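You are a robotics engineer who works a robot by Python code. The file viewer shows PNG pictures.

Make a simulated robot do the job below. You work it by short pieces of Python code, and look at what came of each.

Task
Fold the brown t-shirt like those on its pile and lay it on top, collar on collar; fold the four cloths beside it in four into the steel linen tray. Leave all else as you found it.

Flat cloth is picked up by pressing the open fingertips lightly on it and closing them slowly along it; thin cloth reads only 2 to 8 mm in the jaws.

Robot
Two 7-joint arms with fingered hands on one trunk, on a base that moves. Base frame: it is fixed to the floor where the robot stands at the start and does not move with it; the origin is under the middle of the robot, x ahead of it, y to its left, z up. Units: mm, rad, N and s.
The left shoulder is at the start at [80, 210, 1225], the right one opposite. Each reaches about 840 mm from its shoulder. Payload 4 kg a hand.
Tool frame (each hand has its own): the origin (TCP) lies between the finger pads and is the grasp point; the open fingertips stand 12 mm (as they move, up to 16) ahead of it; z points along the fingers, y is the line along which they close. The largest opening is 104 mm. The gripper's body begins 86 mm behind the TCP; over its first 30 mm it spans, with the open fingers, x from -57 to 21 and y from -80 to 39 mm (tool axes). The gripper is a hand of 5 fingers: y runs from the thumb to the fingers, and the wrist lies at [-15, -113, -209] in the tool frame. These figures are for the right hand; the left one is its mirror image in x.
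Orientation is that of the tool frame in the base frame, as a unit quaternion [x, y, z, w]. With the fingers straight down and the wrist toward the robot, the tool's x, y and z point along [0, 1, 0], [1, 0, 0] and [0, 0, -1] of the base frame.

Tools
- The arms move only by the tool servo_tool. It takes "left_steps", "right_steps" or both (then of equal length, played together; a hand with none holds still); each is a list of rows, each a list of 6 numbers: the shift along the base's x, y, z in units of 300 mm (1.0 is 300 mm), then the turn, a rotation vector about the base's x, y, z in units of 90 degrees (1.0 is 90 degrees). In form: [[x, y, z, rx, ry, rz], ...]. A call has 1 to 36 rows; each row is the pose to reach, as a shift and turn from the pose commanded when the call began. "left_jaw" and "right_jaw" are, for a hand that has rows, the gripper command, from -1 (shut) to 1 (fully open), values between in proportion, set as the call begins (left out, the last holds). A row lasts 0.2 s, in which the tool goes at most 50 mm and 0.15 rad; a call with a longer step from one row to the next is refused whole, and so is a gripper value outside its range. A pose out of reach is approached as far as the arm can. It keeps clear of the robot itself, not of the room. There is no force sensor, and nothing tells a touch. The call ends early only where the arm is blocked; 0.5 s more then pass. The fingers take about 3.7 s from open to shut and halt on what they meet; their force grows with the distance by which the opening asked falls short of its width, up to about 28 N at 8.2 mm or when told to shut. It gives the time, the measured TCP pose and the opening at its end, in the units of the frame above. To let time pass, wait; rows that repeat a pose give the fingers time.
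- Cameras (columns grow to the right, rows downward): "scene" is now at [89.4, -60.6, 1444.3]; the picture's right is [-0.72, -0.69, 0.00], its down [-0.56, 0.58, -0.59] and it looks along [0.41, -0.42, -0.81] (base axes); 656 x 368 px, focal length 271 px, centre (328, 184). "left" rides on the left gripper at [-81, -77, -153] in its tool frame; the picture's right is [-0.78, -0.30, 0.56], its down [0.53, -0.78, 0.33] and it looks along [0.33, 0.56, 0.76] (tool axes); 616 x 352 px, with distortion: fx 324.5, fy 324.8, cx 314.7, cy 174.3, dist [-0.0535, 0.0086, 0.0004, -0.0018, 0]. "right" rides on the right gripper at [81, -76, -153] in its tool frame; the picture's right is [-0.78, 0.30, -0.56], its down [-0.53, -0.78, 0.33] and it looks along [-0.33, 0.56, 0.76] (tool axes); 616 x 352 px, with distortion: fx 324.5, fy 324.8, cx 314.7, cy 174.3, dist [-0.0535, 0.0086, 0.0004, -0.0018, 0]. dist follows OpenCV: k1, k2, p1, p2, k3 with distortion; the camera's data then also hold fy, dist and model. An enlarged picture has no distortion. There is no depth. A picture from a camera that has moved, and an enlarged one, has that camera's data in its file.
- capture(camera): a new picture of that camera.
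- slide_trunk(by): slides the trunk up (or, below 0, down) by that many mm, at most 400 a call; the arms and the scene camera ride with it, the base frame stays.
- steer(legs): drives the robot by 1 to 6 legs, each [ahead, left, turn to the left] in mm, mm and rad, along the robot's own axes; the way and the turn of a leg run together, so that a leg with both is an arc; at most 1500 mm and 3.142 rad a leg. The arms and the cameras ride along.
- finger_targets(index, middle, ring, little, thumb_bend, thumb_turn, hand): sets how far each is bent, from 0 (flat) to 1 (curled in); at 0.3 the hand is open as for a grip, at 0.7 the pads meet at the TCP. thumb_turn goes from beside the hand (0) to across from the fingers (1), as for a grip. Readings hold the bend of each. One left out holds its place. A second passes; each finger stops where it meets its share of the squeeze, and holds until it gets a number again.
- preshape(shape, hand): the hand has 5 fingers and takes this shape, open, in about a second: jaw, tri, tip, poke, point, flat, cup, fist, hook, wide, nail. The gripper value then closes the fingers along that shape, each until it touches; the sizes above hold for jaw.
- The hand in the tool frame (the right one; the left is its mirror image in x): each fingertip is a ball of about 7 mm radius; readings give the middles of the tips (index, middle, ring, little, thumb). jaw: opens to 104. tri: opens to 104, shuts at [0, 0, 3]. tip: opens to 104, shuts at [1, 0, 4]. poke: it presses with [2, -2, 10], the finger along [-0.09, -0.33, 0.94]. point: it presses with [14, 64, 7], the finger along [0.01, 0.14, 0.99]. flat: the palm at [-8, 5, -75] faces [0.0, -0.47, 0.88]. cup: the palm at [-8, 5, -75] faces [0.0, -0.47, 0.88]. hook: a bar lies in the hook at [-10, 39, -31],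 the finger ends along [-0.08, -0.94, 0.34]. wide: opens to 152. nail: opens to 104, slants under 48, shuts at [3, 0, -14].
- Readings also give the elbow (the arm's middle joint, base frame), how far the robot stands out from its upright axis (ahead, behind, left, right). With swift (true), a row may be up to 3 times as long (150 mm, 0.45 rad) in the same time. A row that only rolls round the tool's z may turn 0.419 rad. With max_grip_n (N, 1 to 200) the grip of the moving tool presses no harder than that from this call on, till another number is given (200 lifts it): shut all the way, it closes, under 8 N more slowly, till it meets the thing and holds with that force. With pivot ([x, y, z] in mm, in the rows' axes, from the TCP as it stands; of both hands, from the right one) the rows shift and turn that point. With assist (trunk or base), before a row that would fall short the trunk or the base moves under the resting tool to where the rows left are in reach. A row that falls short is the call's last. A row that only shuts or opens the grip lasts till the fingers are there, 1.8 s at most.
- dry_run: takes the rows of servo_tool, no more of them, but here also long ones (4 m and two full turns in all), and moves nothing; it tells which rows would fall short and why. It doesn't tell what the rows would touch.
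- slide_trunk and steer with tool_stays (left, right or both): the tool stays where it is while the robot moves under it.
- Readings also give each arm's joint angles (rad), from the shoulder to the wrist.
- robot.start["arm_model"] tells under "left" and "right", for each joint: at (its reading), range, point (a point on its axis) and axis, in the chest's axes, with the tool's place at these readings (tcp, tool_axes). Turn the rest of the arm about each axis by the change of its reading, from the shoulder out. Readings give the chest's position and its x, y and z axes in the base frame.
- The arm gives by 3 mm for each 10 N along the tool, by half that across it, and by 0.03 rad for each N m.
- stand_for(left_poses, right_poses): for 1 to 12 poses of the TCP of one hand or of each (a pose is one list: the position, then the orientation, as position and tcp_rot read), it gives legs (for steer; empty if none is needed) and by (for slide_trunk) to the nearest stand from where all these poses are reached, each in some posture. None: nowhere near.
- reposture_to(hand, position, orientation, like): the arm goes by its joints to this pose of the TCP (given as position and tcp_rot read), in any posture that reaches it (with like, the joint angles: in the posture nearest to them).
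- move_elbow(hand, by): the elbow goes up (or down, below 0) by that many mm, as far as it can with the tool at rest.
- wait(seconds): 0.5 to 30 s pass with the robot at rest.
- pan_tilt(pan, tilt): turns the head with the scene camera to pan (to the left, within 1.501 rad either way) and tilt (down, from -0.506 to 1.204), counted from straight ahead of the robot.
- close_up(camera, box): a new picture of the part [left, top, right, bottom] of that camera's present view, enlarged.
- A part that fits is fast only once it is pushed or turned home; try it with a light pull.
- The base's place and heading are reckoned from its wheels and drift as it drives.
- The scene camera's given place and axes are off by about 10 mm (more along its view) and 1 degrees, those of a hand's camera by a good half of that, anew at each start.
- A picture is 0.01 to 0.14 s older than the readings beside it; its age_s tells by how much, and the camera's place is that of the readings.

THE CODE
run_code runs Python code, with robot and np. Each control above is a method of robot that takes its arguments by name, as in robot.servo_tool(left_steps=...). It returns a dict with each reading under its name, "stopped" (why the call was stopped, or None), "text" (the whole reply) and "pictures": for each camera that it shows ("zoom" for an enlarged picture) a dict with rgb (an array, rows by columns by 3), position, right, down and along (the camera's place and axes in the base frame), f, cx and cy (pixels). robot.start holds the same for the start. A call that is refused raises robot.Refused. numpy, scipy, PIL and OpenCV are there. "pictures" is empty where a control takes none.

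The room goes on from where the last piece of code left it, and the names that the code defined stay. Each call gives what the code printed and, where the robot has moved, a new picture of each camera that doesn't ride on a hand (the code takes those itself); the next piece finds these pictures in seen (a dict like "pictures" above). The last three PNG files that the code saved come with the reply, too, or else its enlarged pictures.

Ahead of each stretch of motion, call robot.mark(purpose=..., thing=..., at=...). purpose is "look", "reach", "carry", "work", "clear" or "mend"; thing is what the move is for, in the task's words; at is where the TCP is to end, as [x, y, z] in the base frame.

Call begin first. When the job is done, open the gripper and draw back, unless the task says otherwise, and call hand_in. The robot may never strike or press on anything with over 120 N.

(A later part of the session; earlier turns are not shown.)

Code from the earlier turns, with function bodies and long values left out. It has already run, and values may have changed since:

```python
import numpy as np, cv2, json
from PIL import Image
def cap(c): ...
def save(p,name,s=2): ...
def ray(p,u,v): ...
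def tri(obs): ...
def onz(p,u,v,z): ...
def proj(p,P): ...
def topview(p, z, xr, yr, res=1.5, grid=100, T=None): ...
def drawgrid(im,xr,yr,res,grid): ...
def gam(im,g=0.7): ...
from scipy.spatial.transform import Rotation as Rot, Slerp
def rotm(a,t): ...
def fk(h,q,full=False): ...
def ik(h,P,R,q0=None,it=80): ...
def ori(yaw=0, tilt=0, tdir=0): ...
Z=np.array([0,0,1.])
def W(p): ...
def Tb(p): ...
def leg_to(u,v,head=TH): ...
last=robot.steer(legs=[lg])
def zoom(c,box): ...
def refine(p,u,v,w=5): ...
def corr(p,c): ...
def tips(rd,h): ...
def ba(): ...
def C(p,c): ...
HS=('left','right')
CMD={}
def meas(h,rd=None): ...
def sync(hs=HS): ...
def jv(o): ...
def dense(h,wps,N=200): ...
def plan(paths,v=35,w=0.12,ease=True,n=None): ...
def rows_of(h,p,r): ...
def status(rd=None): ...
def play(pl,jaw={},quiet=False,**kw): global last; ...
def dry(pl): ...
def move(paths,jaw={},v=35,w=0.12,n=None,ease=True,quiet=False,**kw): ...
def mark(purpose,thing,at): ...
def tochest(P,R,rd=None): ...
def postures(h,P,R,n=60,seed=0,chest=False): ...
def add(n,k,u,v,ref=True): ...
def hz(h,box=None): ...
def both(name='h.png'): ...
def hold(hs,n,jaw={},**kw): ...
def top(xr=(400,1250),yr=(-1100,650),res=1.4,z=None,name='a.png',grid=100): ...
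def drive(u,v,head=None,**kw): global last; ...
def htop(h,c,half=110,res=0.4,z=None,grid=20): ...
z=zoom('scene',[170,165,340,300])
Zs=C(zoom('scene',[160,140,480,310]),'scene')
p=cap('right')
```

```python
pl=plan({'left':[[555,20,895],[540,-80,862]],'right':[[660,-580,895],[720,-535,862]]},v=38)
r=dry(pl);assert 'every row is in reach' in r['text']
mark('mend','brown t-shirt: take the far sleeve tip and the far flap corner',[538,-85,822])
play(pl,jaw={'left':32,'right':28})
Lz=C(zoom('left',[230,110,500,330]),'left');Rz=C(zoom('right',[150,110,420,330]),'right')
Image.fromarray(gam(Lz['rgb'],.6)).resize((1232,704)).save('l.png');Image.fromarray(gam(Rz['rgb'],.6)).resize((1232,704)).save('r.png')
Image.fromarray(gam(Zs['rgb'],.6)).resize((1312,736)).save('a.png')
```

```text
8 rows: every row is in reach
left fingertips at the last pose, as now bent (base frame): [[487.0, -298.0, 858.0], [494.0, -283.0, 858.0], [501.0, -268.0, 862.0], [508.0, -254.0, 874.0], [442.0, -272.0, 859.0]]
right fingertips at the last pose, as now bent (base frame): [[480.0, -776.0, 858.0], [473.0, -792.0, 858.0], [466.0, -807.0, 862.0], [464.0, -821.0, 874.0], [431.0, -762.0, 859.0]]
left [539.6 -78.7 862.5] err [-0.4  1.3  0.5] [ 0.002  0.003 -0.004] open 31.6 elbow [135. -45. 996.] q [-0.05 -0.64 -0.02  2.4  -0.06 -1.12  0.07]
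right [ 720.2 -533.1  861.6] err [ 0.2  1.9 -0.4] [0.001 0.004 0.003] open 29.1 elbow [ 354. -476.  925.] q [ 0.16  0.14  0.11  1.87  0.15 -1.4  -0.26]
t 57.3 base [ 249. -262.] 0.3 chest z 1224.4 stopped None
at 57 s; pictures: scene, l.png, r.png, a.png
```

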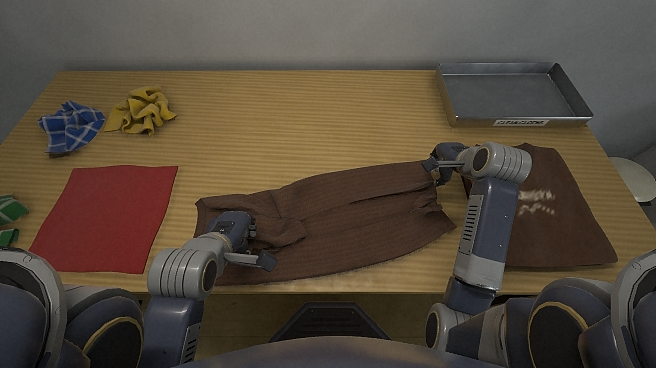

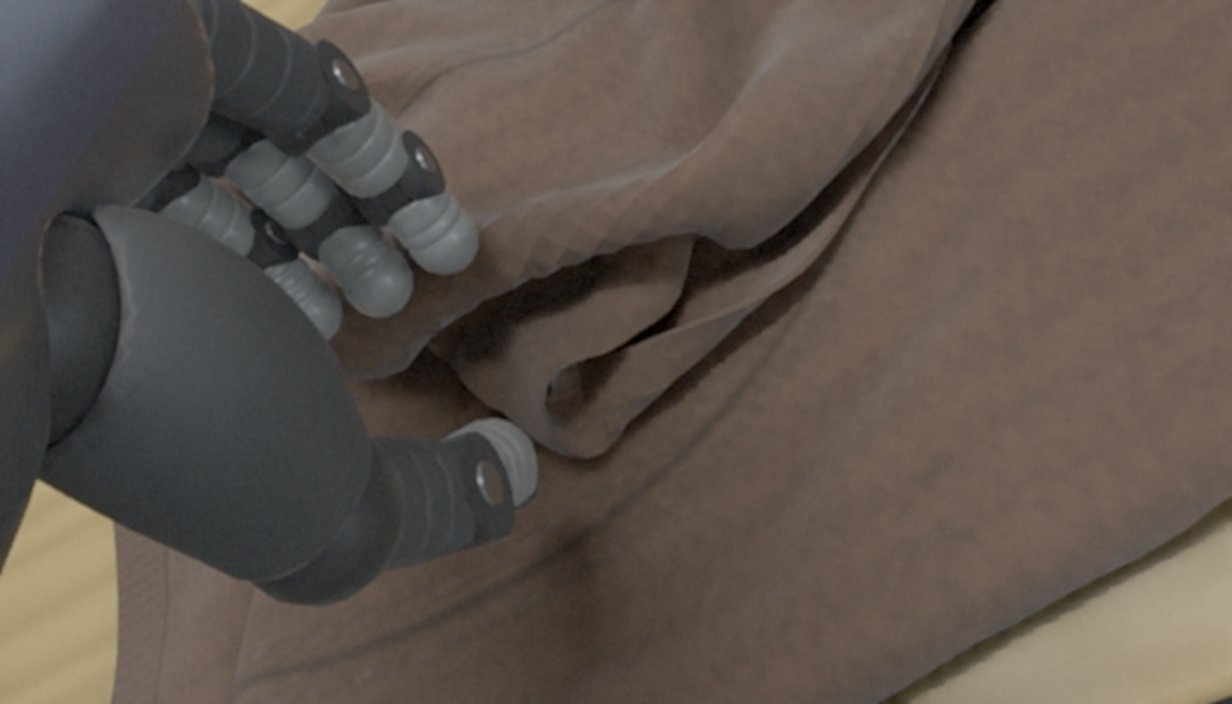

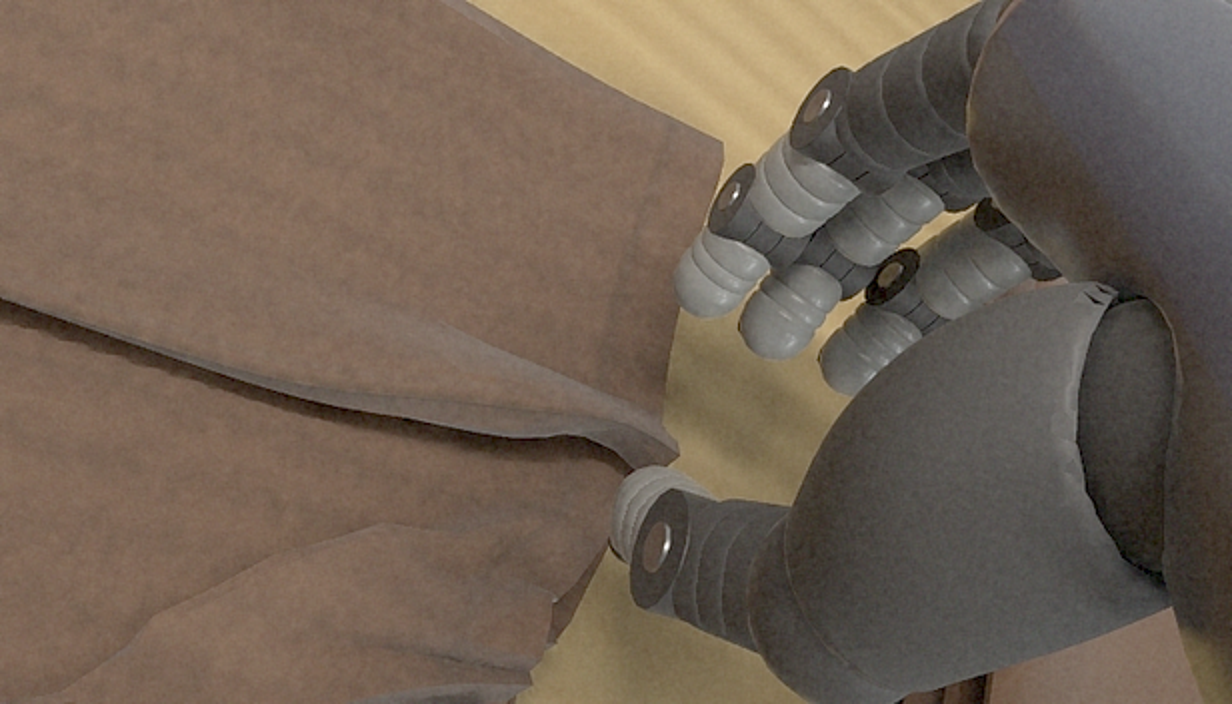

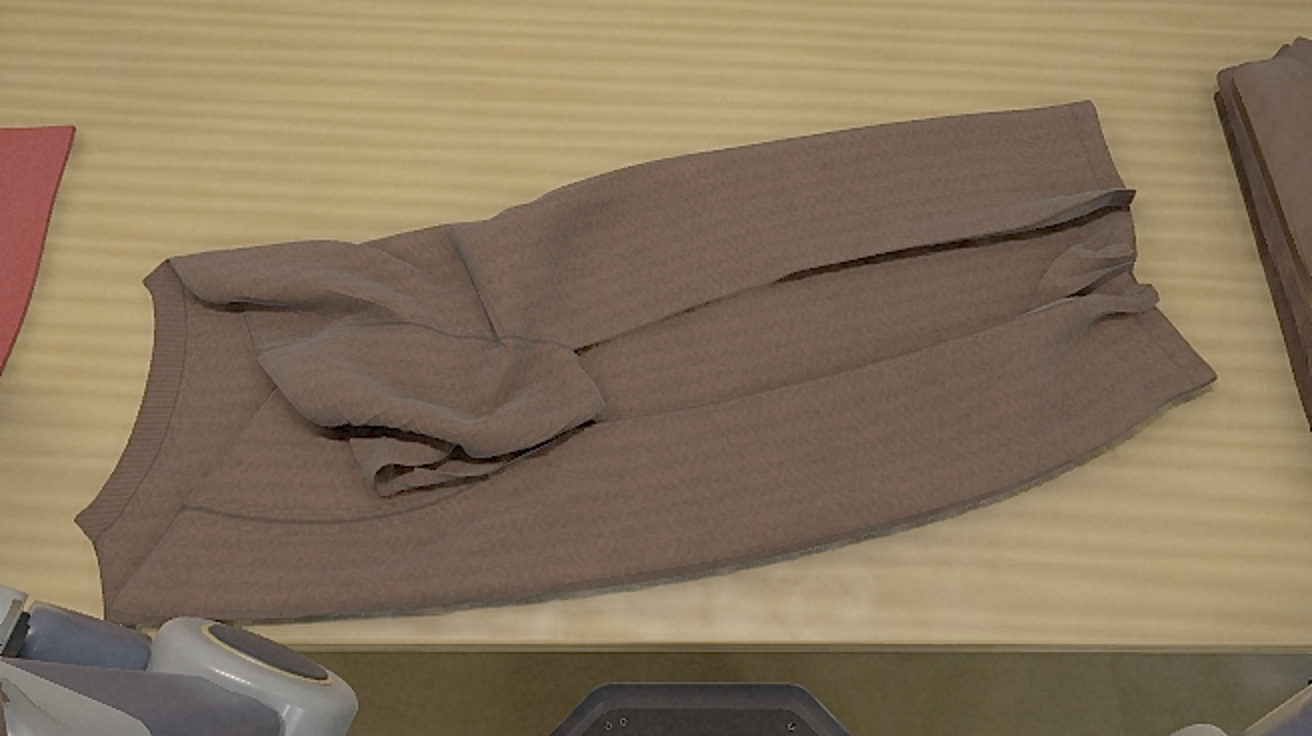

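```python
def T2(a,pa,b,pb,s=2):
    P,e=tri([(a,pa[0]/s,pa[1]/s),(b,pb[0]/s,pb[1]/s)]);return Tb(P).round(1),e[0]
for n,a,b in (('seam end',(184,507),(240,690)),('tip low',(386,497),(590,458)),('tip top',(382,467),(565,368)),('junction',(457,446),(693,235)),('junc2',(350,437),(428,347))): print(n,T2(Zs,a,Lz,b))
for n,a,b in (('lip corner',(1136,191),(679,452)),('fold corner',(1090,101),(722,145)),('pleat',(1130,245),(552,598))): print(n,T2(Zs,a,Rz,b))
for z in (808,815,822): print(z,[Tb(onz(Rz,u/2,v/2,z)).round(0) for u,v in((580,432),(520,437),(400,418),(679,452))])
```

```text
seam end (array([517. ,  34.6, 809. ]), 0.1)
tip low (array([511.4, -93.3, 851.3]), 0.3)
tip top (array([535.8, -85.2, 830.8]), 2.7)
junction (array([ 545.8, -124.7,  834.4]), 0.3)
junc2 (array([545.4, -69.9, 853. ]), 1.2)
lip corner (array([ 725.7, -552.4,  820. ]), 0.2)
fold corner (array([ 794.9, -532.9,  825.7]), 0.1)
pleat (array([ 690.8, -543.7,  809.2]), 1.6)
808 [array([ 723., -534.,  808.]), array([ 716., -523.,  808.]), array([ 708., -499.,  808.]), array([ 730., -558.,  808.])]
815 [array([ 721., -532.,  815.]), array([ 714., -520.,  815.]), array([ 706., -498.,  815.]), array([ 728., -555.,  815.])]
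822 [array([ 718., -529.,  822.]), array([ 712., -518.,  822.]), array([ 704., -496.,  822.]), array([ 725., -551.,  822.])]
at 57 s; pictures: none, as the robot has not moved
```

```python
move({'left':[[531,-86,840],[531,-86,821]],'right':[[722,-534,838],[722,-534,818]]},v=14,jaw={'left':26,'right':28},quiet=True)
both('b.png')
hold(HS,6,{'left':0,'right':0},quiet=True)
move({'left':[[542,-86,850]],'right':[[726,-534,840]]},n=3)
both();z=zoom('scene',[160,130,480,300]);z['rgb']=gam(z['rgb'],.6);save(z,'a.png',1.5)
```

```text
left [541.4 -84.7 850.3] err [-0.6  1.3  0.3] [ 0.002  0.003 -0.004] open 0.0 elbow [135. -45. 996.] q [-0.05 -0.64 -0.06  2.36 -0.09 -1.08  0.09]
right [ 726.  -531.9  840.1] err [-0.   2.1  0.1] [-0.001  0.003  0.003] open 0.0 elbow [ 349. -476.  924.] q [ 0.16  0.12  0.11  1.81  0.15 -1.31 -0.26]
t 61.7 base [ 249. -262.] 0.3 chest z 1224.4 stopped None
at 62 s; pictures: scene, b.png, h.png, a.png
```

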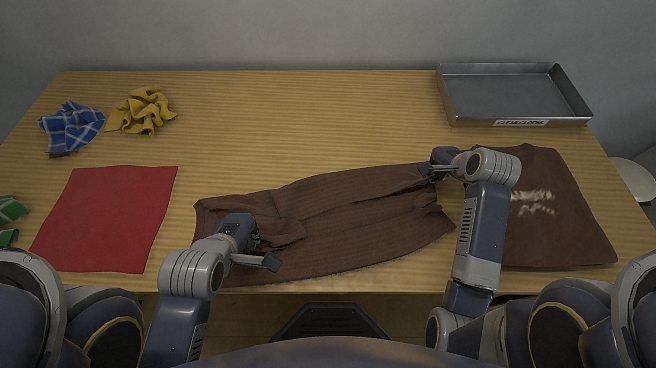

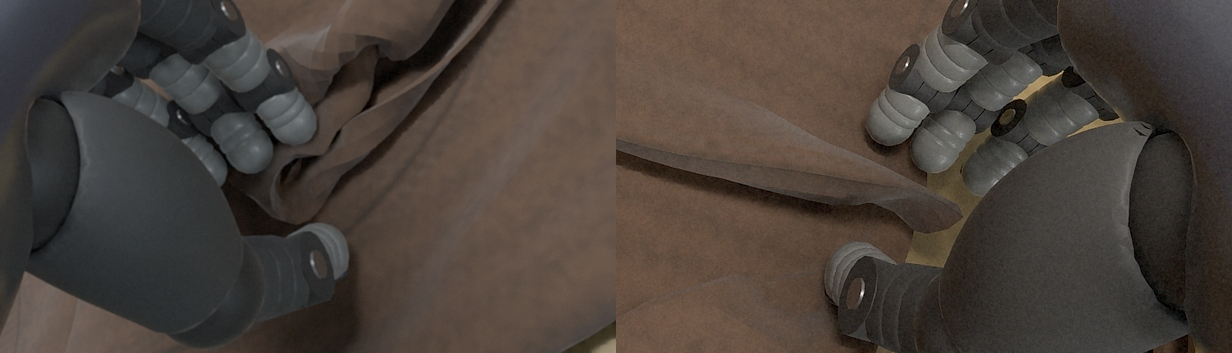

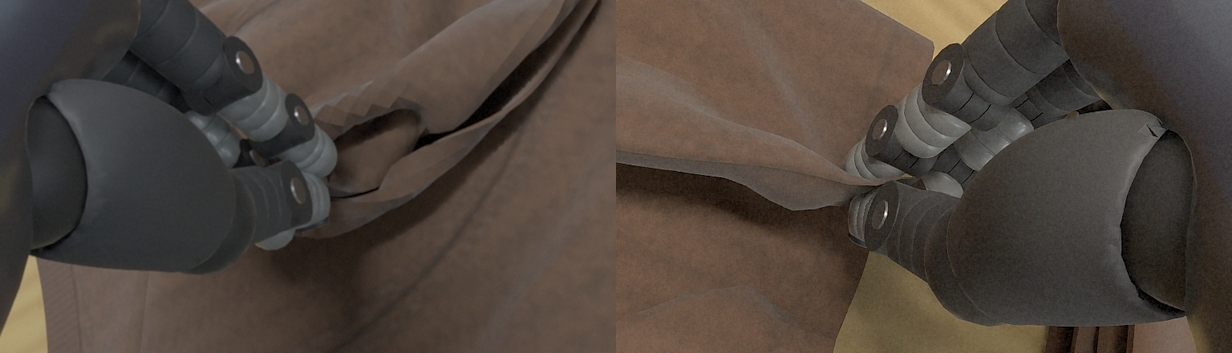

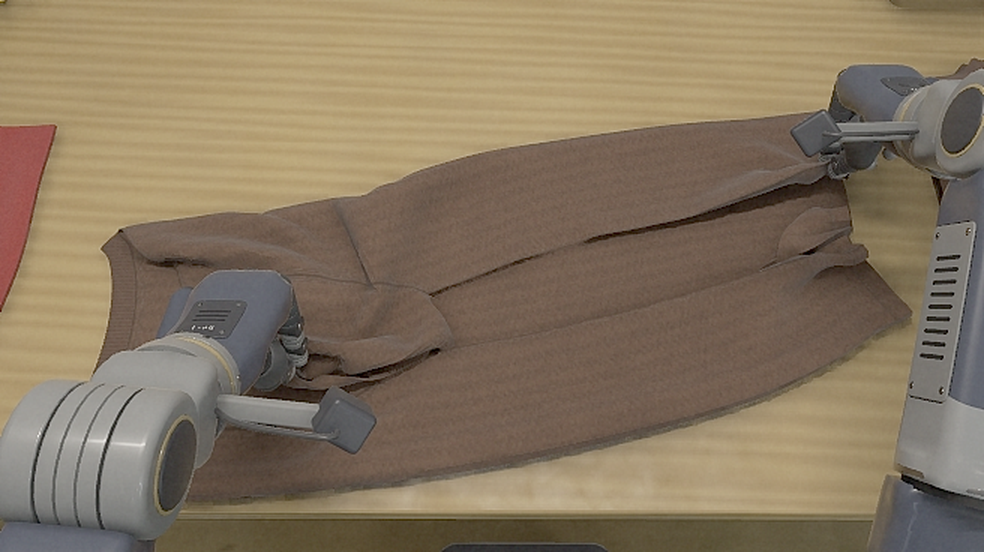

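```python
pl=plan({'left':[[610,-70,935],[730,-48,995],[860,-32,1000],[945,-27,915],[988,-27,845]],
         'right':[[750,-534,868],[800,-534,897],[845,-534,900],[880,-534,870],[897,-534,835]]},v=30)
r=dry(pl);assert 'every row is in reach' in r['text']
mark('mend','brown t-shirt: open the far flap and draw it flat',[988,-27,845])
play(pl)
def stop(xr,yr,res=0.7,z=806,name='a.png',grid=50,g=.6):
    S=C(cap('scene'),'scene');c=np.array([[x,y,z] for x in xr for y in yr]);uv=proj(S,W(c))
    box=[max(0,uv[:,0].min()-3),max(0,uv[:,1].min()-3),min(656,uv[:,0].max()+3),min(368,uv[:,1].max()+3)]
    p=C(zoom('scene',box),'scene');Image.fromarray(gam(topview(p,z,xr,yr,res,grid,T=W),g)).save(name);return p
both();Zs=stop((420,1050),(-650,220))
```

```text
23 rows: every row is in reach
left fingertips at the last pose, as now bent (base frame): [[903.0, -419.0, 839.0], [897.0, -397.0, 845.0], [910.0, -384.0, 845.0], [918.0, -370.0, 857.0], [896.0, -408.0, 842.0]]
right fingertips at the last pose, as now bent (base frame): [[625.0, -836.0, 830.0], [614.0, -851.0, 831.0], [607.0, -866.0, 834.0], [602.0, -879.0, 847.0], [612.0, -838.0, 832.0]]
left [987.4 -25.  845.3] err [-0.6  2.   0.3] [-0.001  0.003 -0.004] open 0.0 elbow [ 572.  -39. 1046.] q [ 0.07  1.    0.05  0.54  0.04 -0.9  -0.13]
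right [ 897.1 -532.3  834.8] err [ 0.1  1.7 -0.2] [-0.001  0.003  0.003] open 0.0 elbow [ 494. -493.  973.] q [ 0.12  0.65  0.07  1.11  0.08 -1.12 -0.21]
t 68.8 base [ 249. -262.] 0.3 chest z 1224.4 stopped None
at 69 s; pictures: scene, h.png, a.png
```

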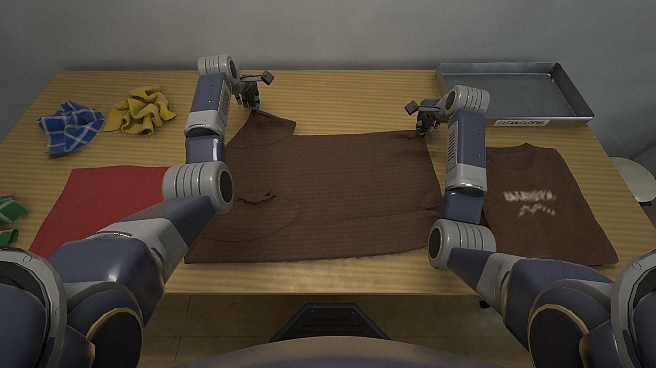

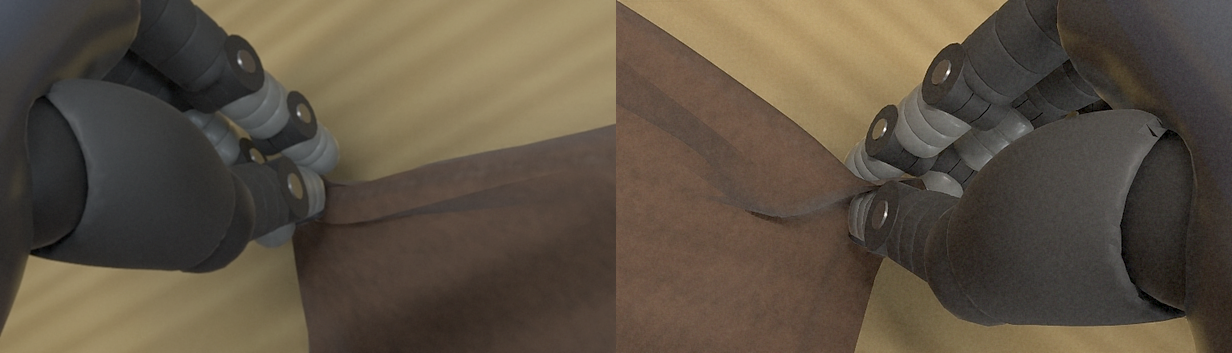

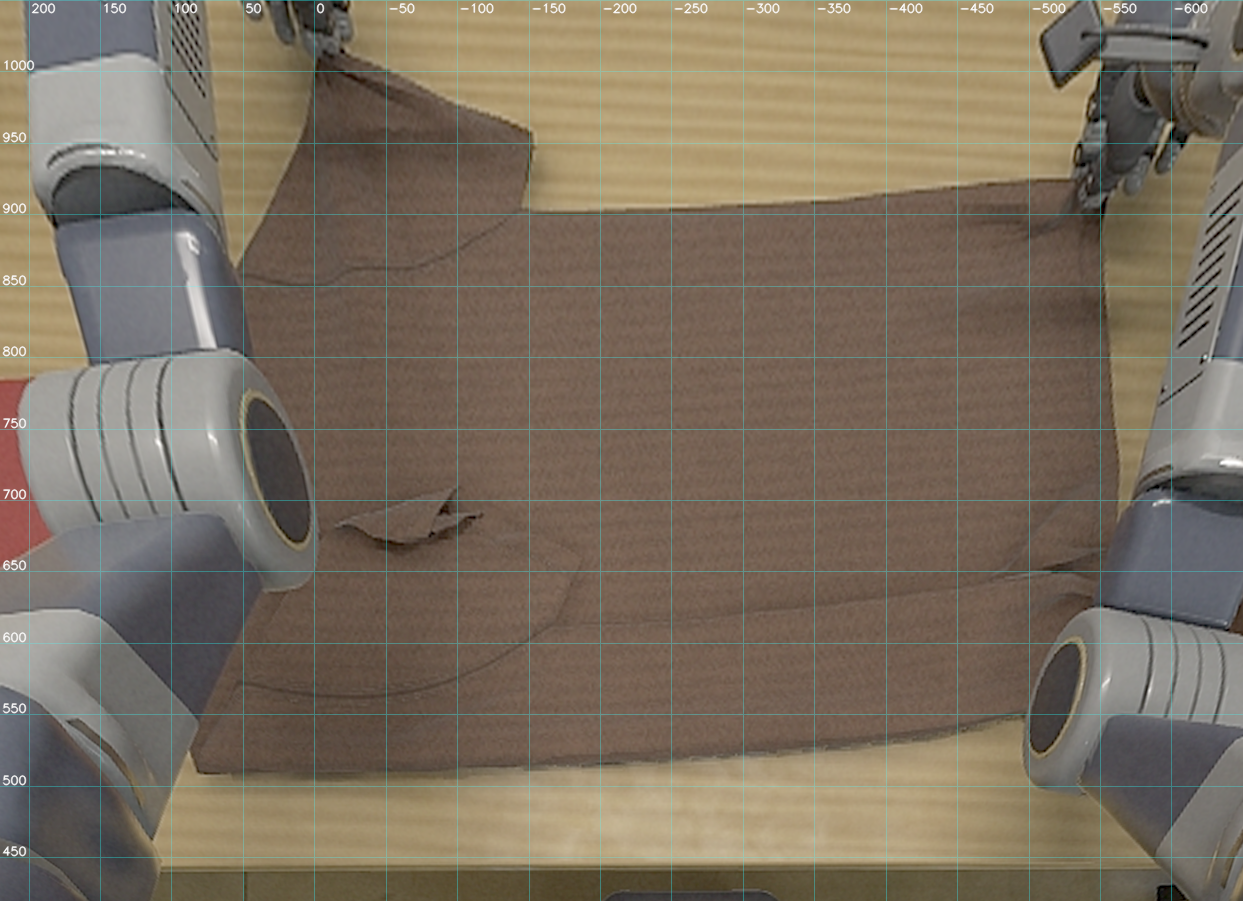

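```python
pl=plan({'left':[[950,-29,905],[880,-31,955],[788,-33,972],[680,-36,925],[596,-38,832]],
         'right':[[880,-535,860],[850,-536,878],[810,-537,882],[762,-539,860],[730,-540,824]]},v=28)
r=dry(pl);assert 'every row is in reach' in r['text']
mark('work','brown t-shirt: fold the far side over',[596,-38,832])
play(pl)
both();Zs=stop((420,900),(-650,220))
```

```text
21 rows: every row is in reach
left fingertips at the last pose, as now bent (base frame): [[538.0, -276.0, 826.0], [532.0, -254.0, 832.0], [545.0, -241.0, 832.0], [553.0, -227.0, 844.0], [532.0, -265.0, 829.0]]
right fingertips at the last pose, as now bent (base frame): [[469.0, -776.0, 819.0], [458.0, -792.0, 820.0], [451.0, -806.0, 823.0], [446.0, -819.0, 836.0], [456.0, -778.0, 821.0]]
left [596.  -36.  832.1] err [0.  2.  0.1] [ 0.002  0.003 -0.004] open 0.0 elbow [199. -69. 955.] q [ 0.09 -0.39  0.09  2.19  0.15 -1.17 -0.19]
right [ 730.  -538.1  824.2] err [0.  1.9 0.2] [-0.001  0.003  0.003] open 0.0 elbow [ 347. -475.  924.] q [ 0.17  0.12  0.11  1.76  0.16 -1.26 -0.28]
t 74.0 base [ 249. -262.] 0.3 chest z 1224.4 stopped None
at 74 s; pictures: scene, h.png, a.png
```

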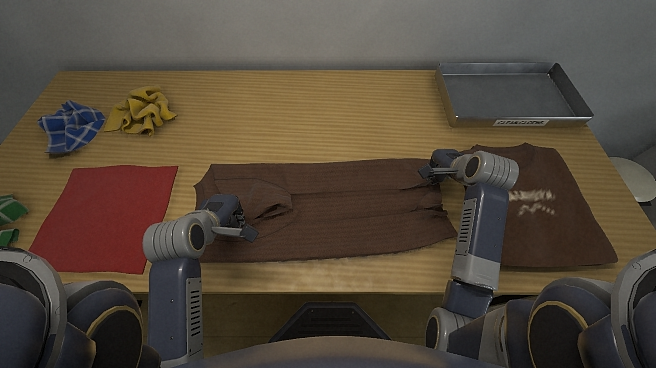

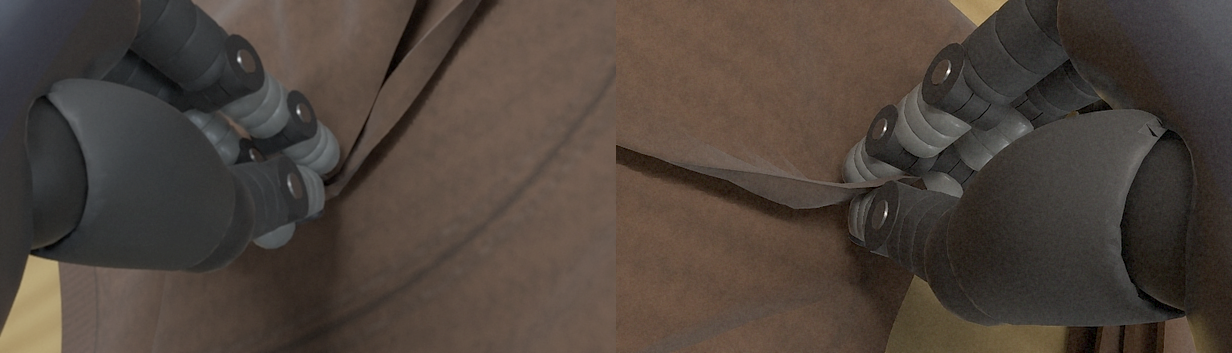

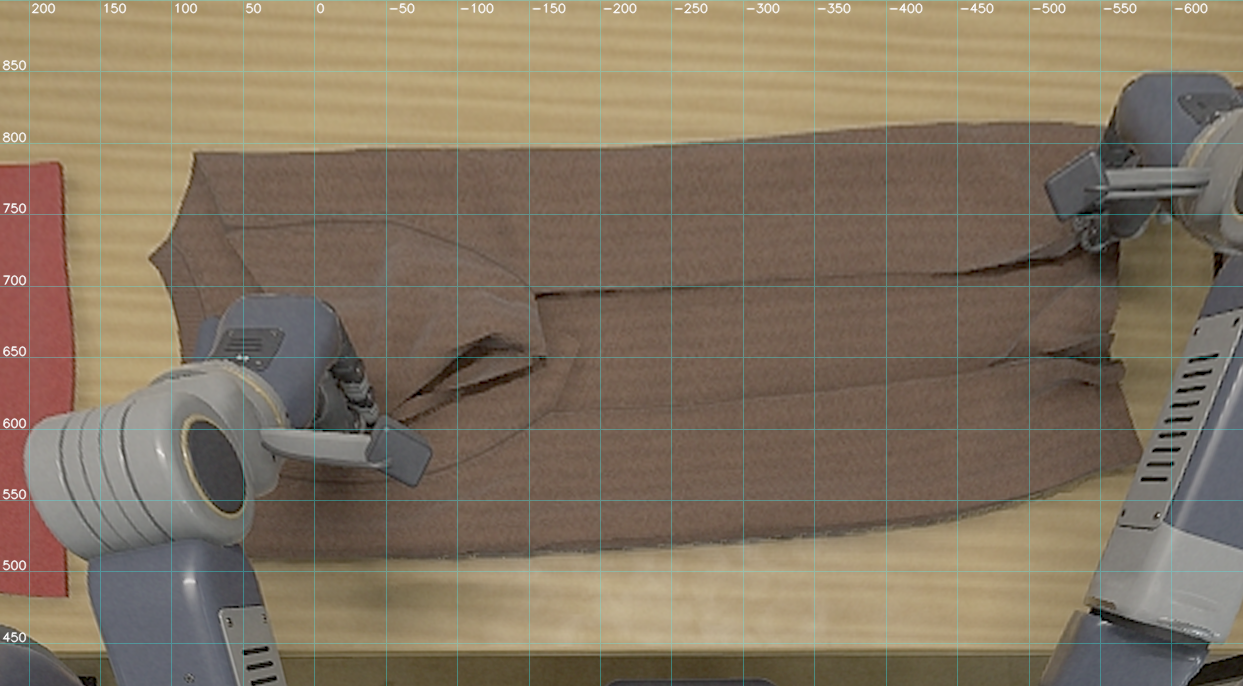

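```python
mark('clear','brown t-shirt',[590,-38,880])
move({'left':[[594,-38,834],[590,-38,842],[590,-45,885]],'right':[[728,-540,826],[726,-540,834],[715,-545,880]]},n=9,ease=False,jaw={'left':38,'right':38})
Zs=stop((420,900),(-650,220))
off=np.array([0,100,0])
pl=plan({'left':[([720,-200,900],ori(-50)),(np.array([790,-533,865])+off,ori(-97)),(np.array([790,-533,815])+off,ori(-97))],
         'right':[([620,-520,900],ori(-35)),(np.array([595,-548,865])+off,ori(-75)),(np.array([595,-548,815])+off,ori(-75))]},v=38)
dry(pl);
```

```text
left [590.3 -43.6 885.4] err [0.3 1.4 0.4] [ 0.002  0.003 -0.007] open 38.4 elbow [218. -66. 946.] q [ 0.08 -0.32  0.08  2.34  0.12 -1.39 -0.14]
right [ 714.6 -543.1  879.7] err [-0.4  1.9 -0.3] [-0.001  0.003  0.003] open 38.6 elbow [ 361. -478.  925.] q [ 0.19  0.17  0.12  1.92  0.17 -1.47 -0.28]
t 76.4 base [ 249. -262.] 0.3 chest z 1224.4 stopped None
18 rows: every row is in reach
left fingertips at the last pose, as now bent (base frame): [[540.0, -725.0, 811.0], [555.0, -733.0, 811.0], [568.0, -742.0, 815.0], [580.0, -751.0, 827.0], [572.0, -682.0, 812.0]]
right fingertips at the last pose, as now bent (base frame): [[375.0, -669.0, 811.0], [359.0, -667.0, 811.0], [342.0, -665.0, 815.0], [327.0, -665.0, 827.0], [377.0, -616.0, 812.0]]
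at 76 s; pictures: scene, a.png
```

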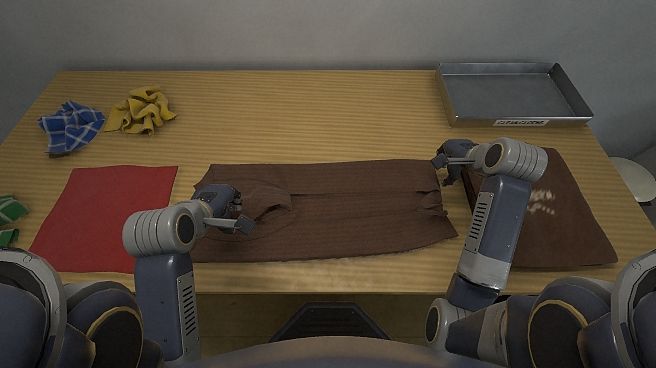

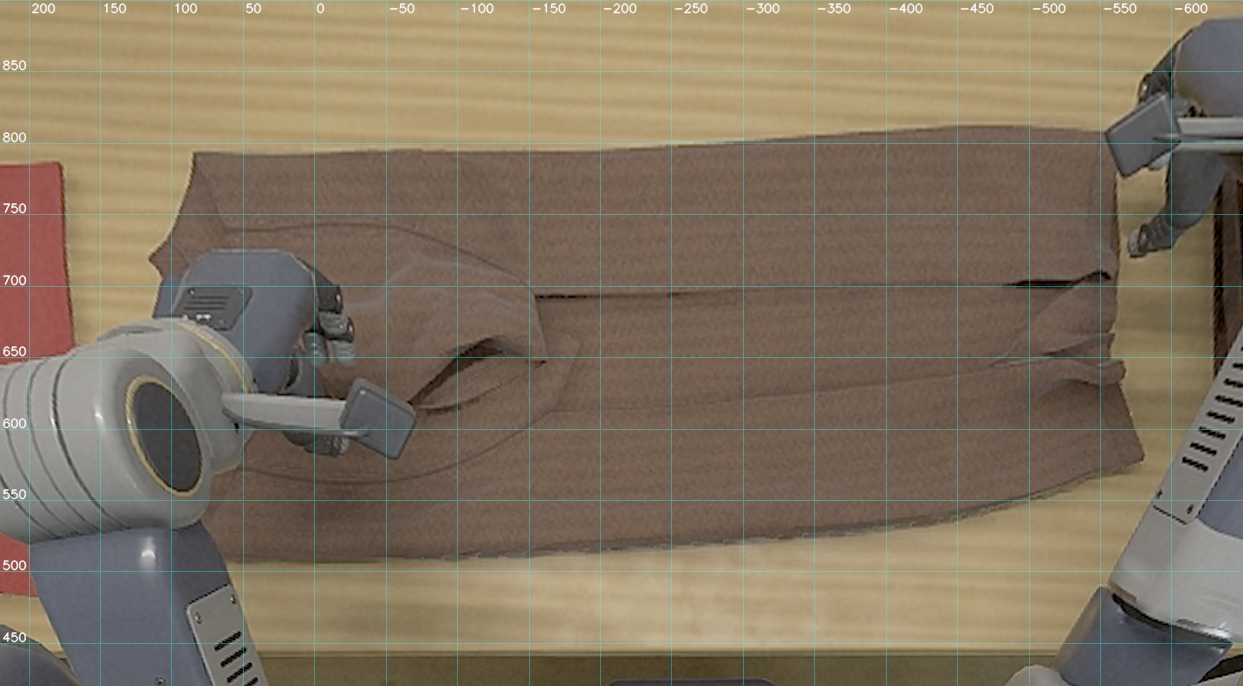

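```python
def segd(a,b,c,d):
    t=np.linspace(0,1,15)[:,None];A=a+(b-a)*t;B=c+(d-c)*t
    return np.linalg.norm(A[:,None]-B[None],axis=2).min()
def sim(pl,every=3):
    q={h:np.array(last[h+'_joint angles']) for h in HS};n=len(next(iter(pl.values()))[0])
    for i in range(n):
        G={};txt=''
        for h in HS:
            P,R=(pl[h][0][i],pl[h][1][i].as_matrix()) if h in pl else CMD[h]
            Pc,Rc=tochest(P,R);q[h],ep,er,pts=ik(h,Pc,Rc,q[h]);sg=1 if h=='right' else -1
            G[h]=[(pts[1],pts[3],50),(pts[3],pts[5],48),(pts[5],Pc+Rc@[-15*sg,-10,-80],48),(Pc+Rc@[-15*sg,-10,-60],Pc,28),(Pc+Rc@[81*sg,-77,-153],Pc+Rc@[81*sg,-77,-153],24)]
            txt+=f' {h[0]} {P.round(0)} e{ep:.0f}/{er:.2f} elb{pts[3].round(0)} q4 {q[h][3]:.2f} q6 {q[h][5]:.2f} |'
        d=min((segd(a,b,c,e)-r1-r2,j,k) for j,(a,b,r1) in enumerate(G['left']) for k,(c,e,r2) in enumerate(G['right']))
        if i%every==0 or i==n-1: print(i,txt,'gap %.0f %d %d'%d)
o2=np.array([0,-330,0])
pl=plan({'left':[([720,-200,900],ori(-50)),(np.array([790,-533,865])+off,ori(-97)),(np.array([790,-533,815])+off,ori(-97)),(np.array([780,-440,975])+off,ori(-90,15,-90)),(np.array([770,70,830])+o2,ori(-90,30,-90))],
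         'right':[([620,-520,900],ori(-35)),(np.array([595,-548,865])+off,ori(-75)),(np.array([595,-548,815])+off,ori(-75)),(np.array([548,-440,975])+off,ori(-90,15,-90)),(np.array([536,70,830])+o2,ori(-90,30,-90))]},v=38)
dry(pl);sim(pl)
```

```text
30 rows: right hand would fall short: row 27, 28, 29, 30 (row 27: the arm would meet the other arm; short by 27.0 mm and 0.052 rad; the last pose is in reach with the trunk moved by 100.0 mm; with assist the robot looks for a place from which the rows are in reach)
left fingertips at the last pose, as now bent (base frame): [[592.0, -558.0, 840.0], [608.0, -565.0, 840.0], [623.0, -570.0, 844.0], [639.0, -572.0, 855.0], [616.0, -518.0, 814.0]]
right fingertips at the last pose, as now bent (base frame): [[388.0, -472.0, 840.0], [373.0, -465.0, 840.0], [358.0, -456.0, 843.0], [345.0, -447.0, 855.0], [401.0, -427.0, 814.0]]
0  l [598. -50. 887.] e0/0.00 elb[ -23.  203. -283.] q4 2.32 q6 -1.41 | r [ 709. -545.  882.] e0/0.00 elb[ 105. -212. -299.] q4 1.94 q6 -1.47 | gap 306 4 4
3  l [648. -95. 896.] e0/0.00 elb[  54.  210. -300.] q4 2.16 q6 -1.54 | r [ 668. -540.  894.] e0/0.00 elb[  67. -205. -300.] q4 2.11 q6 -1.50 | gap 256 4 4
6  l [ 694. -154.  900.] e0/0.00 elb[ 123.  209. -297.] q4 1.94 q6 -1.59 | r [ 634. -529.  899.] e0/0.00 elb[  35. -205. -297.] q4 2.23 q6 -1.54 | gap 204 4 4
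9  l [ 731. -226.  900.] e0/0.00 elb[ 184.  200. -281.] q4 1.66 q6 -1.58 | r [ 615. -514.  900.] e0/0.00 elb[  27. -212. -296.] q4 2.25 q6 -1.65 | gap 146 4 4
12  l [ 767. -342.  892.] e0/0.00 elb[ 252.  163. -241.] q4 1.21 q6 -1.45 | r [ 602. -479.  892.] e0/0.00 elb[  46. -218. -298.] q4 2.17 q6 -1.88 | gap 42 4 4
15  l [ 789. -428.  872.] e0/0.00 elb[ 303.  109. -172.] q4 0.59 q6 -1.30 | r [ 595. -450.  872.] e0/0.00 elb[  45. -162. -295.] q4 2.02 q6 -1.93 | gap 16 4 4
18  l [ 790. -431.  821.] e0/0.00 elb[ 307.  101. -161.] q4 0.32 q6 -1.17 | r [ 593. -445.  821.] e0/0.00 elb[  49. -200. -299.] q4 1.85 q6 -1.95 | gap 16 4 4
21  l [ 785. -384.  924.] e0/0.00 elb[ 292.  144. -201.] q4 0.90 q6 -1.47 | r [ 566. -389.  924.] e0/0.00 elb[  24.  -45. -246.] q4 1.85 q6 -1.98 | gap 22 4 4
24  l [ 779. -328.  971.] e0/0.00 elb[ 280.  172. -219.] q4 1.14 q6 -1.62 | r [ 545. -327.  971.] e0/0.00 elb[   1.   27. -169.] q4 1.62 q6 -1.99 | gap 4 0 1
27  l [ 773. -280.  889.] e0/0.00 elb[ 240.  195. -253.] q4 1.05 q6 -1.57 | r [ 537. -279.  889.] e0/0.00 elb[  10.   35. -161.] q4 1.17 q6 -1.99 | gap -51 0 1
29  l [ 770. -260.  830.] e0/0.00 elb[ 233.  203. -258.] q4 0.86 q6 -1.54 | r [ 536. -260.  830.] e0/0.00 elb[  43.   40. -165.] q4 0.84 q6 -1.99 | gap -88 1 1
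at 76 s; pictures: scene
```

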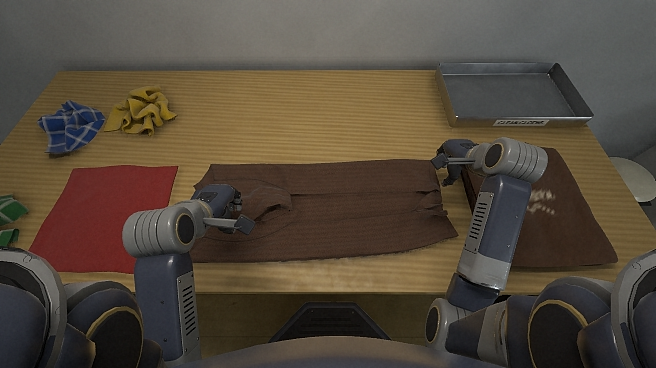

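```python
def vb(P,R,b):
    A=rotm(Z,np.radians(b[2]));return A.T@(np.asarray(P,float)-[b[0],b[1],b[3] if len(b)>3 else 1224.5]),A.T@R
def simk(seq,q0=None):
    q={h:np.array(last[h+'_joint angles']) for h in HS} if q0 is None else dict(q0);prev={h:tochest(*CMD[h]) for h in HS}
    for b,d in seq:
        tg={h:vb(*d[h],b) if h in d else prev[h] for h in HS};gap=(1e9,0,0);mx={h:(0,0) for h in HS}
        for s in np.linspace(0,1,9)[1:]:
            G={};txt=''
            for h in HS:
                Pc=prev[h][0]+(tg[h][0]-prev[h][0])*s;Rc=Slerp([0,1],Rot.from_matrix([prev[h][1],tg[h][1]]))(s).as_matrix()
                q[h],ep,er,pts=ik(h,Pc,Rc,q[h]);sg=1 if h=='right' else -1;mx[h]=(max(mx[h][0],ep),max(mx[h][1],er))
                G[h]=[(pts[1],pts[3],50),(pts[3],pts[5],48),(pts[5],Pc+Rc@[-15*sg,-10,-80],48),(Pc+Rc@[-15*sg,-10,-60],Pc,28),(Pc+Rc@[81*sg,-77,-153],Pc+Rc@[81*sg,-77,-153],24)]
                txt+=f' {h[0]} {Pc.round(0)} e{mx[h][0]:.0f}/{mx[h][1]:.2f} elb{pts[3].round(0)} q4 {q[h][3]:.2f} q6 {q[h][5]:.2f} |'
            gap=min(gap,min((segd(a,b_,c,e)-r1-r2,j,k) for j,(a,b_,r1) in enumerate(G['left']) for k,(c,e,r2) in enumerate(G['right'])))
        prev=tg;print(b,txt,'gap %.0f %d %d'%gap)
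for hd,v0,v1 in ((-40,-140,290),(-50,-90,330)):
    b0=(225,v0,hd);b1=(225,v1,hd)
    simk([(b0,{'left':([790,-533,865],ori(-97)),'right':([595,-548,865],ori(-75))}),(b0,{'left':([790,-533,815],ori(-97)),'right':([595,-548,815],ori(-75))}),
      (b0,{'left':([782,-450,965],ori(-92)),'right':([548,-450,965],ori(-82))}),
      (b1,{'left':([770,70,830],ori(-90,20,-90)),'right':([536,70,830],ori(-85,20,-85))}),
      ((225,v1-100,hd),{'left':([765,-205,820],ori(-92)),'right':([545,-205,820],ori(-85))})]);print()
```

```text
(225, -140, -40)  l [ 685.   62. -360.] e0/0.00 elb[ 337.  193. -152.] q4 0.41 q6 -1.14 | r [ 546.  -75. -360.] e0/0.00 elb[ 206. -163. -268.] q4 1.38 q6 -1.60 | gap 18 4 4
(225, -140, -40)  l [ 685.   62. -410.] e0/0.00 elb[ 342.  190. -142.] q4 0.16 q6 -0.97 | r [ 546.  -75. -410.] e0/0.00 elb[ 192. -168. -275.] q4 1.28 q6 -1.47 | gap 18 4 4
(225, -140, -40)  l [ 626.  121. -260.] e0/0.00 elb[ 305.  222. -197.] q4 1.09 q6 -1.57 | r [ 447.  -30. -260.] e0/0.00 elb[ 170.  -84. -257.] q4 1.68 q6 -1.98 | gap 20 4 4
(225, 290, -40)  l [ 559.  182. -394.] e0/0.00 elb[ 176.  229. -284.] q4 1.26 q6 -1.32 | r [ 380.   31. -394.] e0/0.00 elb[ 111. -119. -285.] q4 1.28 q6 -1.89 | gap 12 1 1
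(225, 190, -40)  l [ 668.   45. -404.] e0/0.00 elb[ 312.  186. -187.] q4 0.51 q6 -1.04 | r [ 499.  -97. -404.] e0/0.00 elb[ 143. -137. -284.] q4 1.44 q6 -1.54 | gap 20 4 4

(225, -90, -50)  l [ 703.  148. -360.] e0/0.00 elb[ 336.  223. -154.] q4 0.42 q6 -1.13 | r [ 589.  -11. -360.] e0/0.00 elb[ 242. -137. -241.] q4 1.12 q6 -1.46 | gap 18 4 4
(225, -90, -50)  l [ 703.  148. -410.] e0/0.00 elb[ 341.  223. -145.] q4 0.19 q6 -0.96 | r [ 589.  -11. -410.] e0/0.00 elb[ 232. -141. -249.] q4 1.01 q6 -1.33 | gap 18 4 4
(225, -90, -50)  l [ 634.  195. -260.] e0/0.00 elb[ 302.  241. -199.] q4 1.11 q6 -1.58 | r [ 483.   16. -260.] e0/0.00 elb[ 228. -113. -242.] q4 1.51 q6 -1.97 | gap 20 4 4
(225, 330, -50)  l [ 549.  250. -394.] e0/0.00 elb[ 164.  232. -287.] q4 1.32 q6 -1.32 | r [ 399.   71. -394.] e0/0.00 elb[ 158. -124. -277.] q4 1.22 q6 -1.86 | gap 14 1 1
(225, 230, -50)  l [ 680.  134. -404.] e0/0.00 elb[ 305.  213. -197.] q4 0.59 q6 -1.06 | r [ 539.  -34. -404.] e0/0.00 elb[ 201. -153. -268.] q4 1.23 q6 -1.52 | gap 20 4 4
at 76 s; pictures: none, as the robot has not moved
```

```python
mark('reach','brown t-shirt, hem corners',[788,-535,815])
drive(225,-170,-40)
pl=plan({'left':[([730,-400,890],ori(-70)),([788,-530,865],ori(-97))],'right':[([510,-600,885],ori(-58)),([595,-548,865],ori(-75))]},v=38)
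r=dry(pl);assert 'every row is in reach' in r['text']
play(pl,jaw={'left':36,'right':36})
Image.fromarray(np.hstack([htop('left',(780,-540),z=808),htop('right',(600,-550),z=808)])).save('h.png')
Zs=stop((450,900),(-700,-300),res=0.6)
```

```text
left [ 631.1 -222.6  885.5] err [1.1 0.9 0.4] [ 0.003  0.002 -0.007] open 38.4 elbow [331.  -2. 946.] q [ 0.08 -0.32  0.08  2.34  0.12 -1.39 -0.14]
right [ 405.3 -685.9  879.9] err [ 0.9  1.7 -0.3] [0.003 0.002 0.003] open 38.6 elbow [ 176. -410.  925.] q [ 0.19  0.17  0.12  1.92  0.17 -1.47 -0.28]
t 79.1 base [ 230. -177.] -39.9 chest z 1224.4 stopped None
11 rows: every row is in reach
left fingertips at the last pose, as now bent (base frame): [[501.0, -815.0, 861.0], [516.0, -823.0, 861.0], [529.0, -832.0, 865.0], [541.0, -841.0, 877.0], [533.0, -772.0, 862.0]]
right fingertips at the last pose, as now bent (base frame): [[338.0, -762.0, 861.0], [321.0, -760.0, 861.0], [304.0, -758.0, 865.0], [289.0, -759.0, 877.0], [339.0, -709.0, 862.0]]
left [ 789.1 -528.8  865.3] err [1.1 1.2 0.3] [ 0.008  0.001 -0.005] open 36.0 elbow [ 598. -216. 1031.] q [-0.02  0.94 -0.04  0.72  0.56 -1.29 -1.  ]
right [ 596.5 -545.9  864.5] err [ 1.5  2.1 -0.5] [0.002 0.005 0.004] open 36.3 elbow [ 277. -425.  952.] q [-0.43  0.5  -0.2   1.44 -0.51 -1.67  1.1 ]
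t 81.7 base [ 230. -177.] -39.9 chest z 1224.4 stopped None
at 82 s; pictures: scene, h.png, a.png
```

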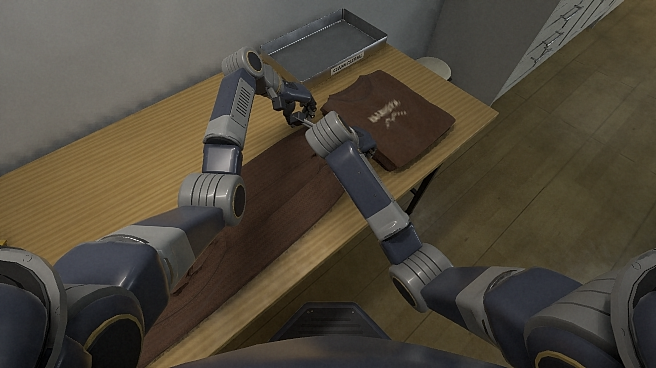

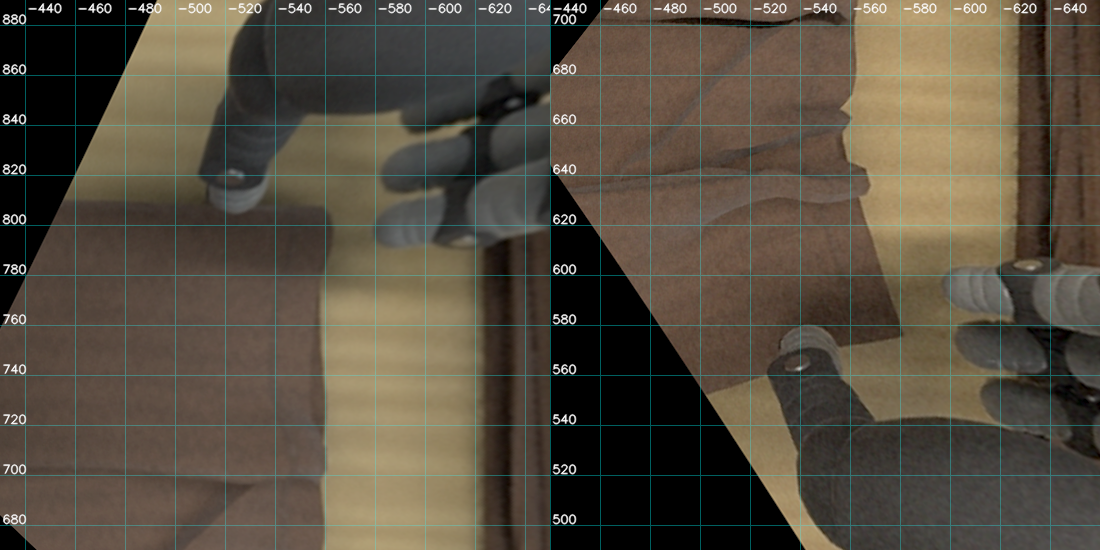

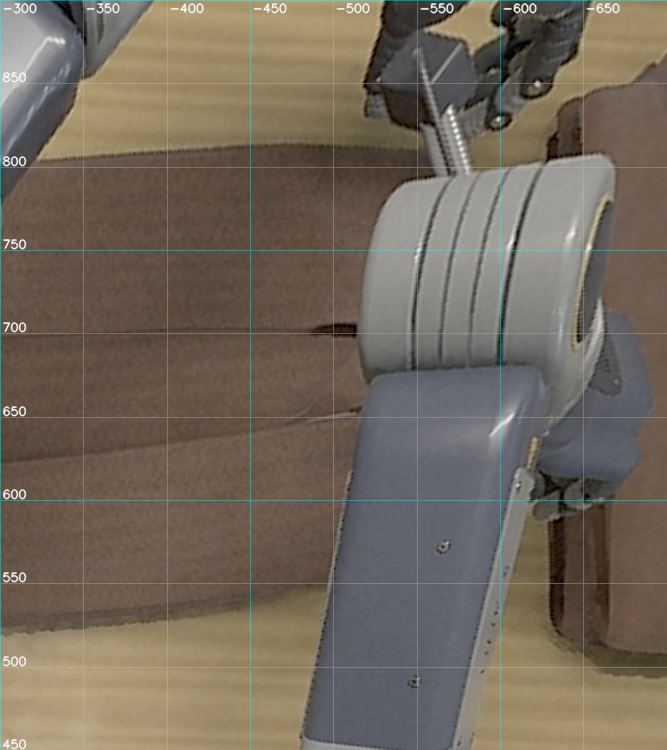

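```python
pl=plan({'left':[[784,-531,835],[784,-531,811]],'right':[[590,-547,835],[590,-547,811]]},v=15)
r=dry(pl);assert 'every row is in reach' in r['text']
play(pl)
hold(HS,8,{'left':0,'right':0},quiet=True)
mark('work','brown t-shirt: fold in half, hem onto the shoulders',[770,70,830])
move({'left':[([784,-526,845],ori(-92))],'right':[([560,-536,845],ori(-85))]},n=5)
print(last['left_fingertips'],last['right_fingertips'])
p=cap('left');q=cap('right');Image.fromarray(gam(np.vstack([p['rgb'],q['rgb']]),.6)).resize((924,1056)).save('b.png');both()
```

```text
5 rows: every row is in reach
left fingertips at the last pose, as now bent (base frame): [[497.0, -813.0, 807.0], [512.0, -822.0, 807.0], [525.0, -831.0, 811.0], [537.0, -840.0, 823.0], [528.0, -772.0, 808.0]]
right fingertips at the last pose, as now bent (base frame): [[333.0, -759.0, 807.0], [317.0, -756.0, 807.0], [300.0, -754.0, 811.0], [285.0, -755.0, 823.0], [335.0, -707.0, 808.0]]
left [ 785.3 -531.3  815.4] err [ 1.3 -0.3  4.4] [-0.002 -0.002 -0.002] open 36.1 elbow [ 592. -215. 1025.] q [-0.04  0.91 -0.02  0.59  0.58 -1.15 -1.09]
right [ 591.5 -545.6  815.8] err [1.5 1.4 4.8] [-0.006 -0.006  0.006] open 36.5 elbow [ 256. -419.  943.] q [-0.43  0.43 -0.2   1.36 -0.53 -1.53  1.18]
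t 83.1 base [ 230. -177.] -39.9 chest z 1224.7 stopped None
left [ 785.2 -525.5  845. ] err [1.2 0.5 0. ] [ 0.006 -0.001 -0.011] open 0.0 elbow [ 586. -209. 1015.] q [-0.03  0.87 -0.03  0.78  0.52 -1.23 -0.93]
right [ 561.4 -534.6  844.9] err [ 1.4  1.4 -0.1] [ 0.    -0.002  0.003] open 0.0 elbow [ 255. -414.  942.] q [-0.47  0.42 -0.19  1.48 -0.57 -1.75  1.28]
t 86.7 base [ 230. -177.] -39.9 chest z 1224.4 stopped None
[[-5.3, 6.1, 4.8], [7.1, 2.8, 4.4], [26.8, -1.8, -0.3], [43.1, 1.6, -11.9], [-2.3, -7.3, 4.0]] [[8.6, 10.4, 3.9], [-12.1, -2.0, 1.5], [-28.0, 0.7, 0.8], [-42.9, 2.1, -12.1], [-1.5, 1.9, 1.3]]
at 87 s; pictures: scene, b.png, h.png
```

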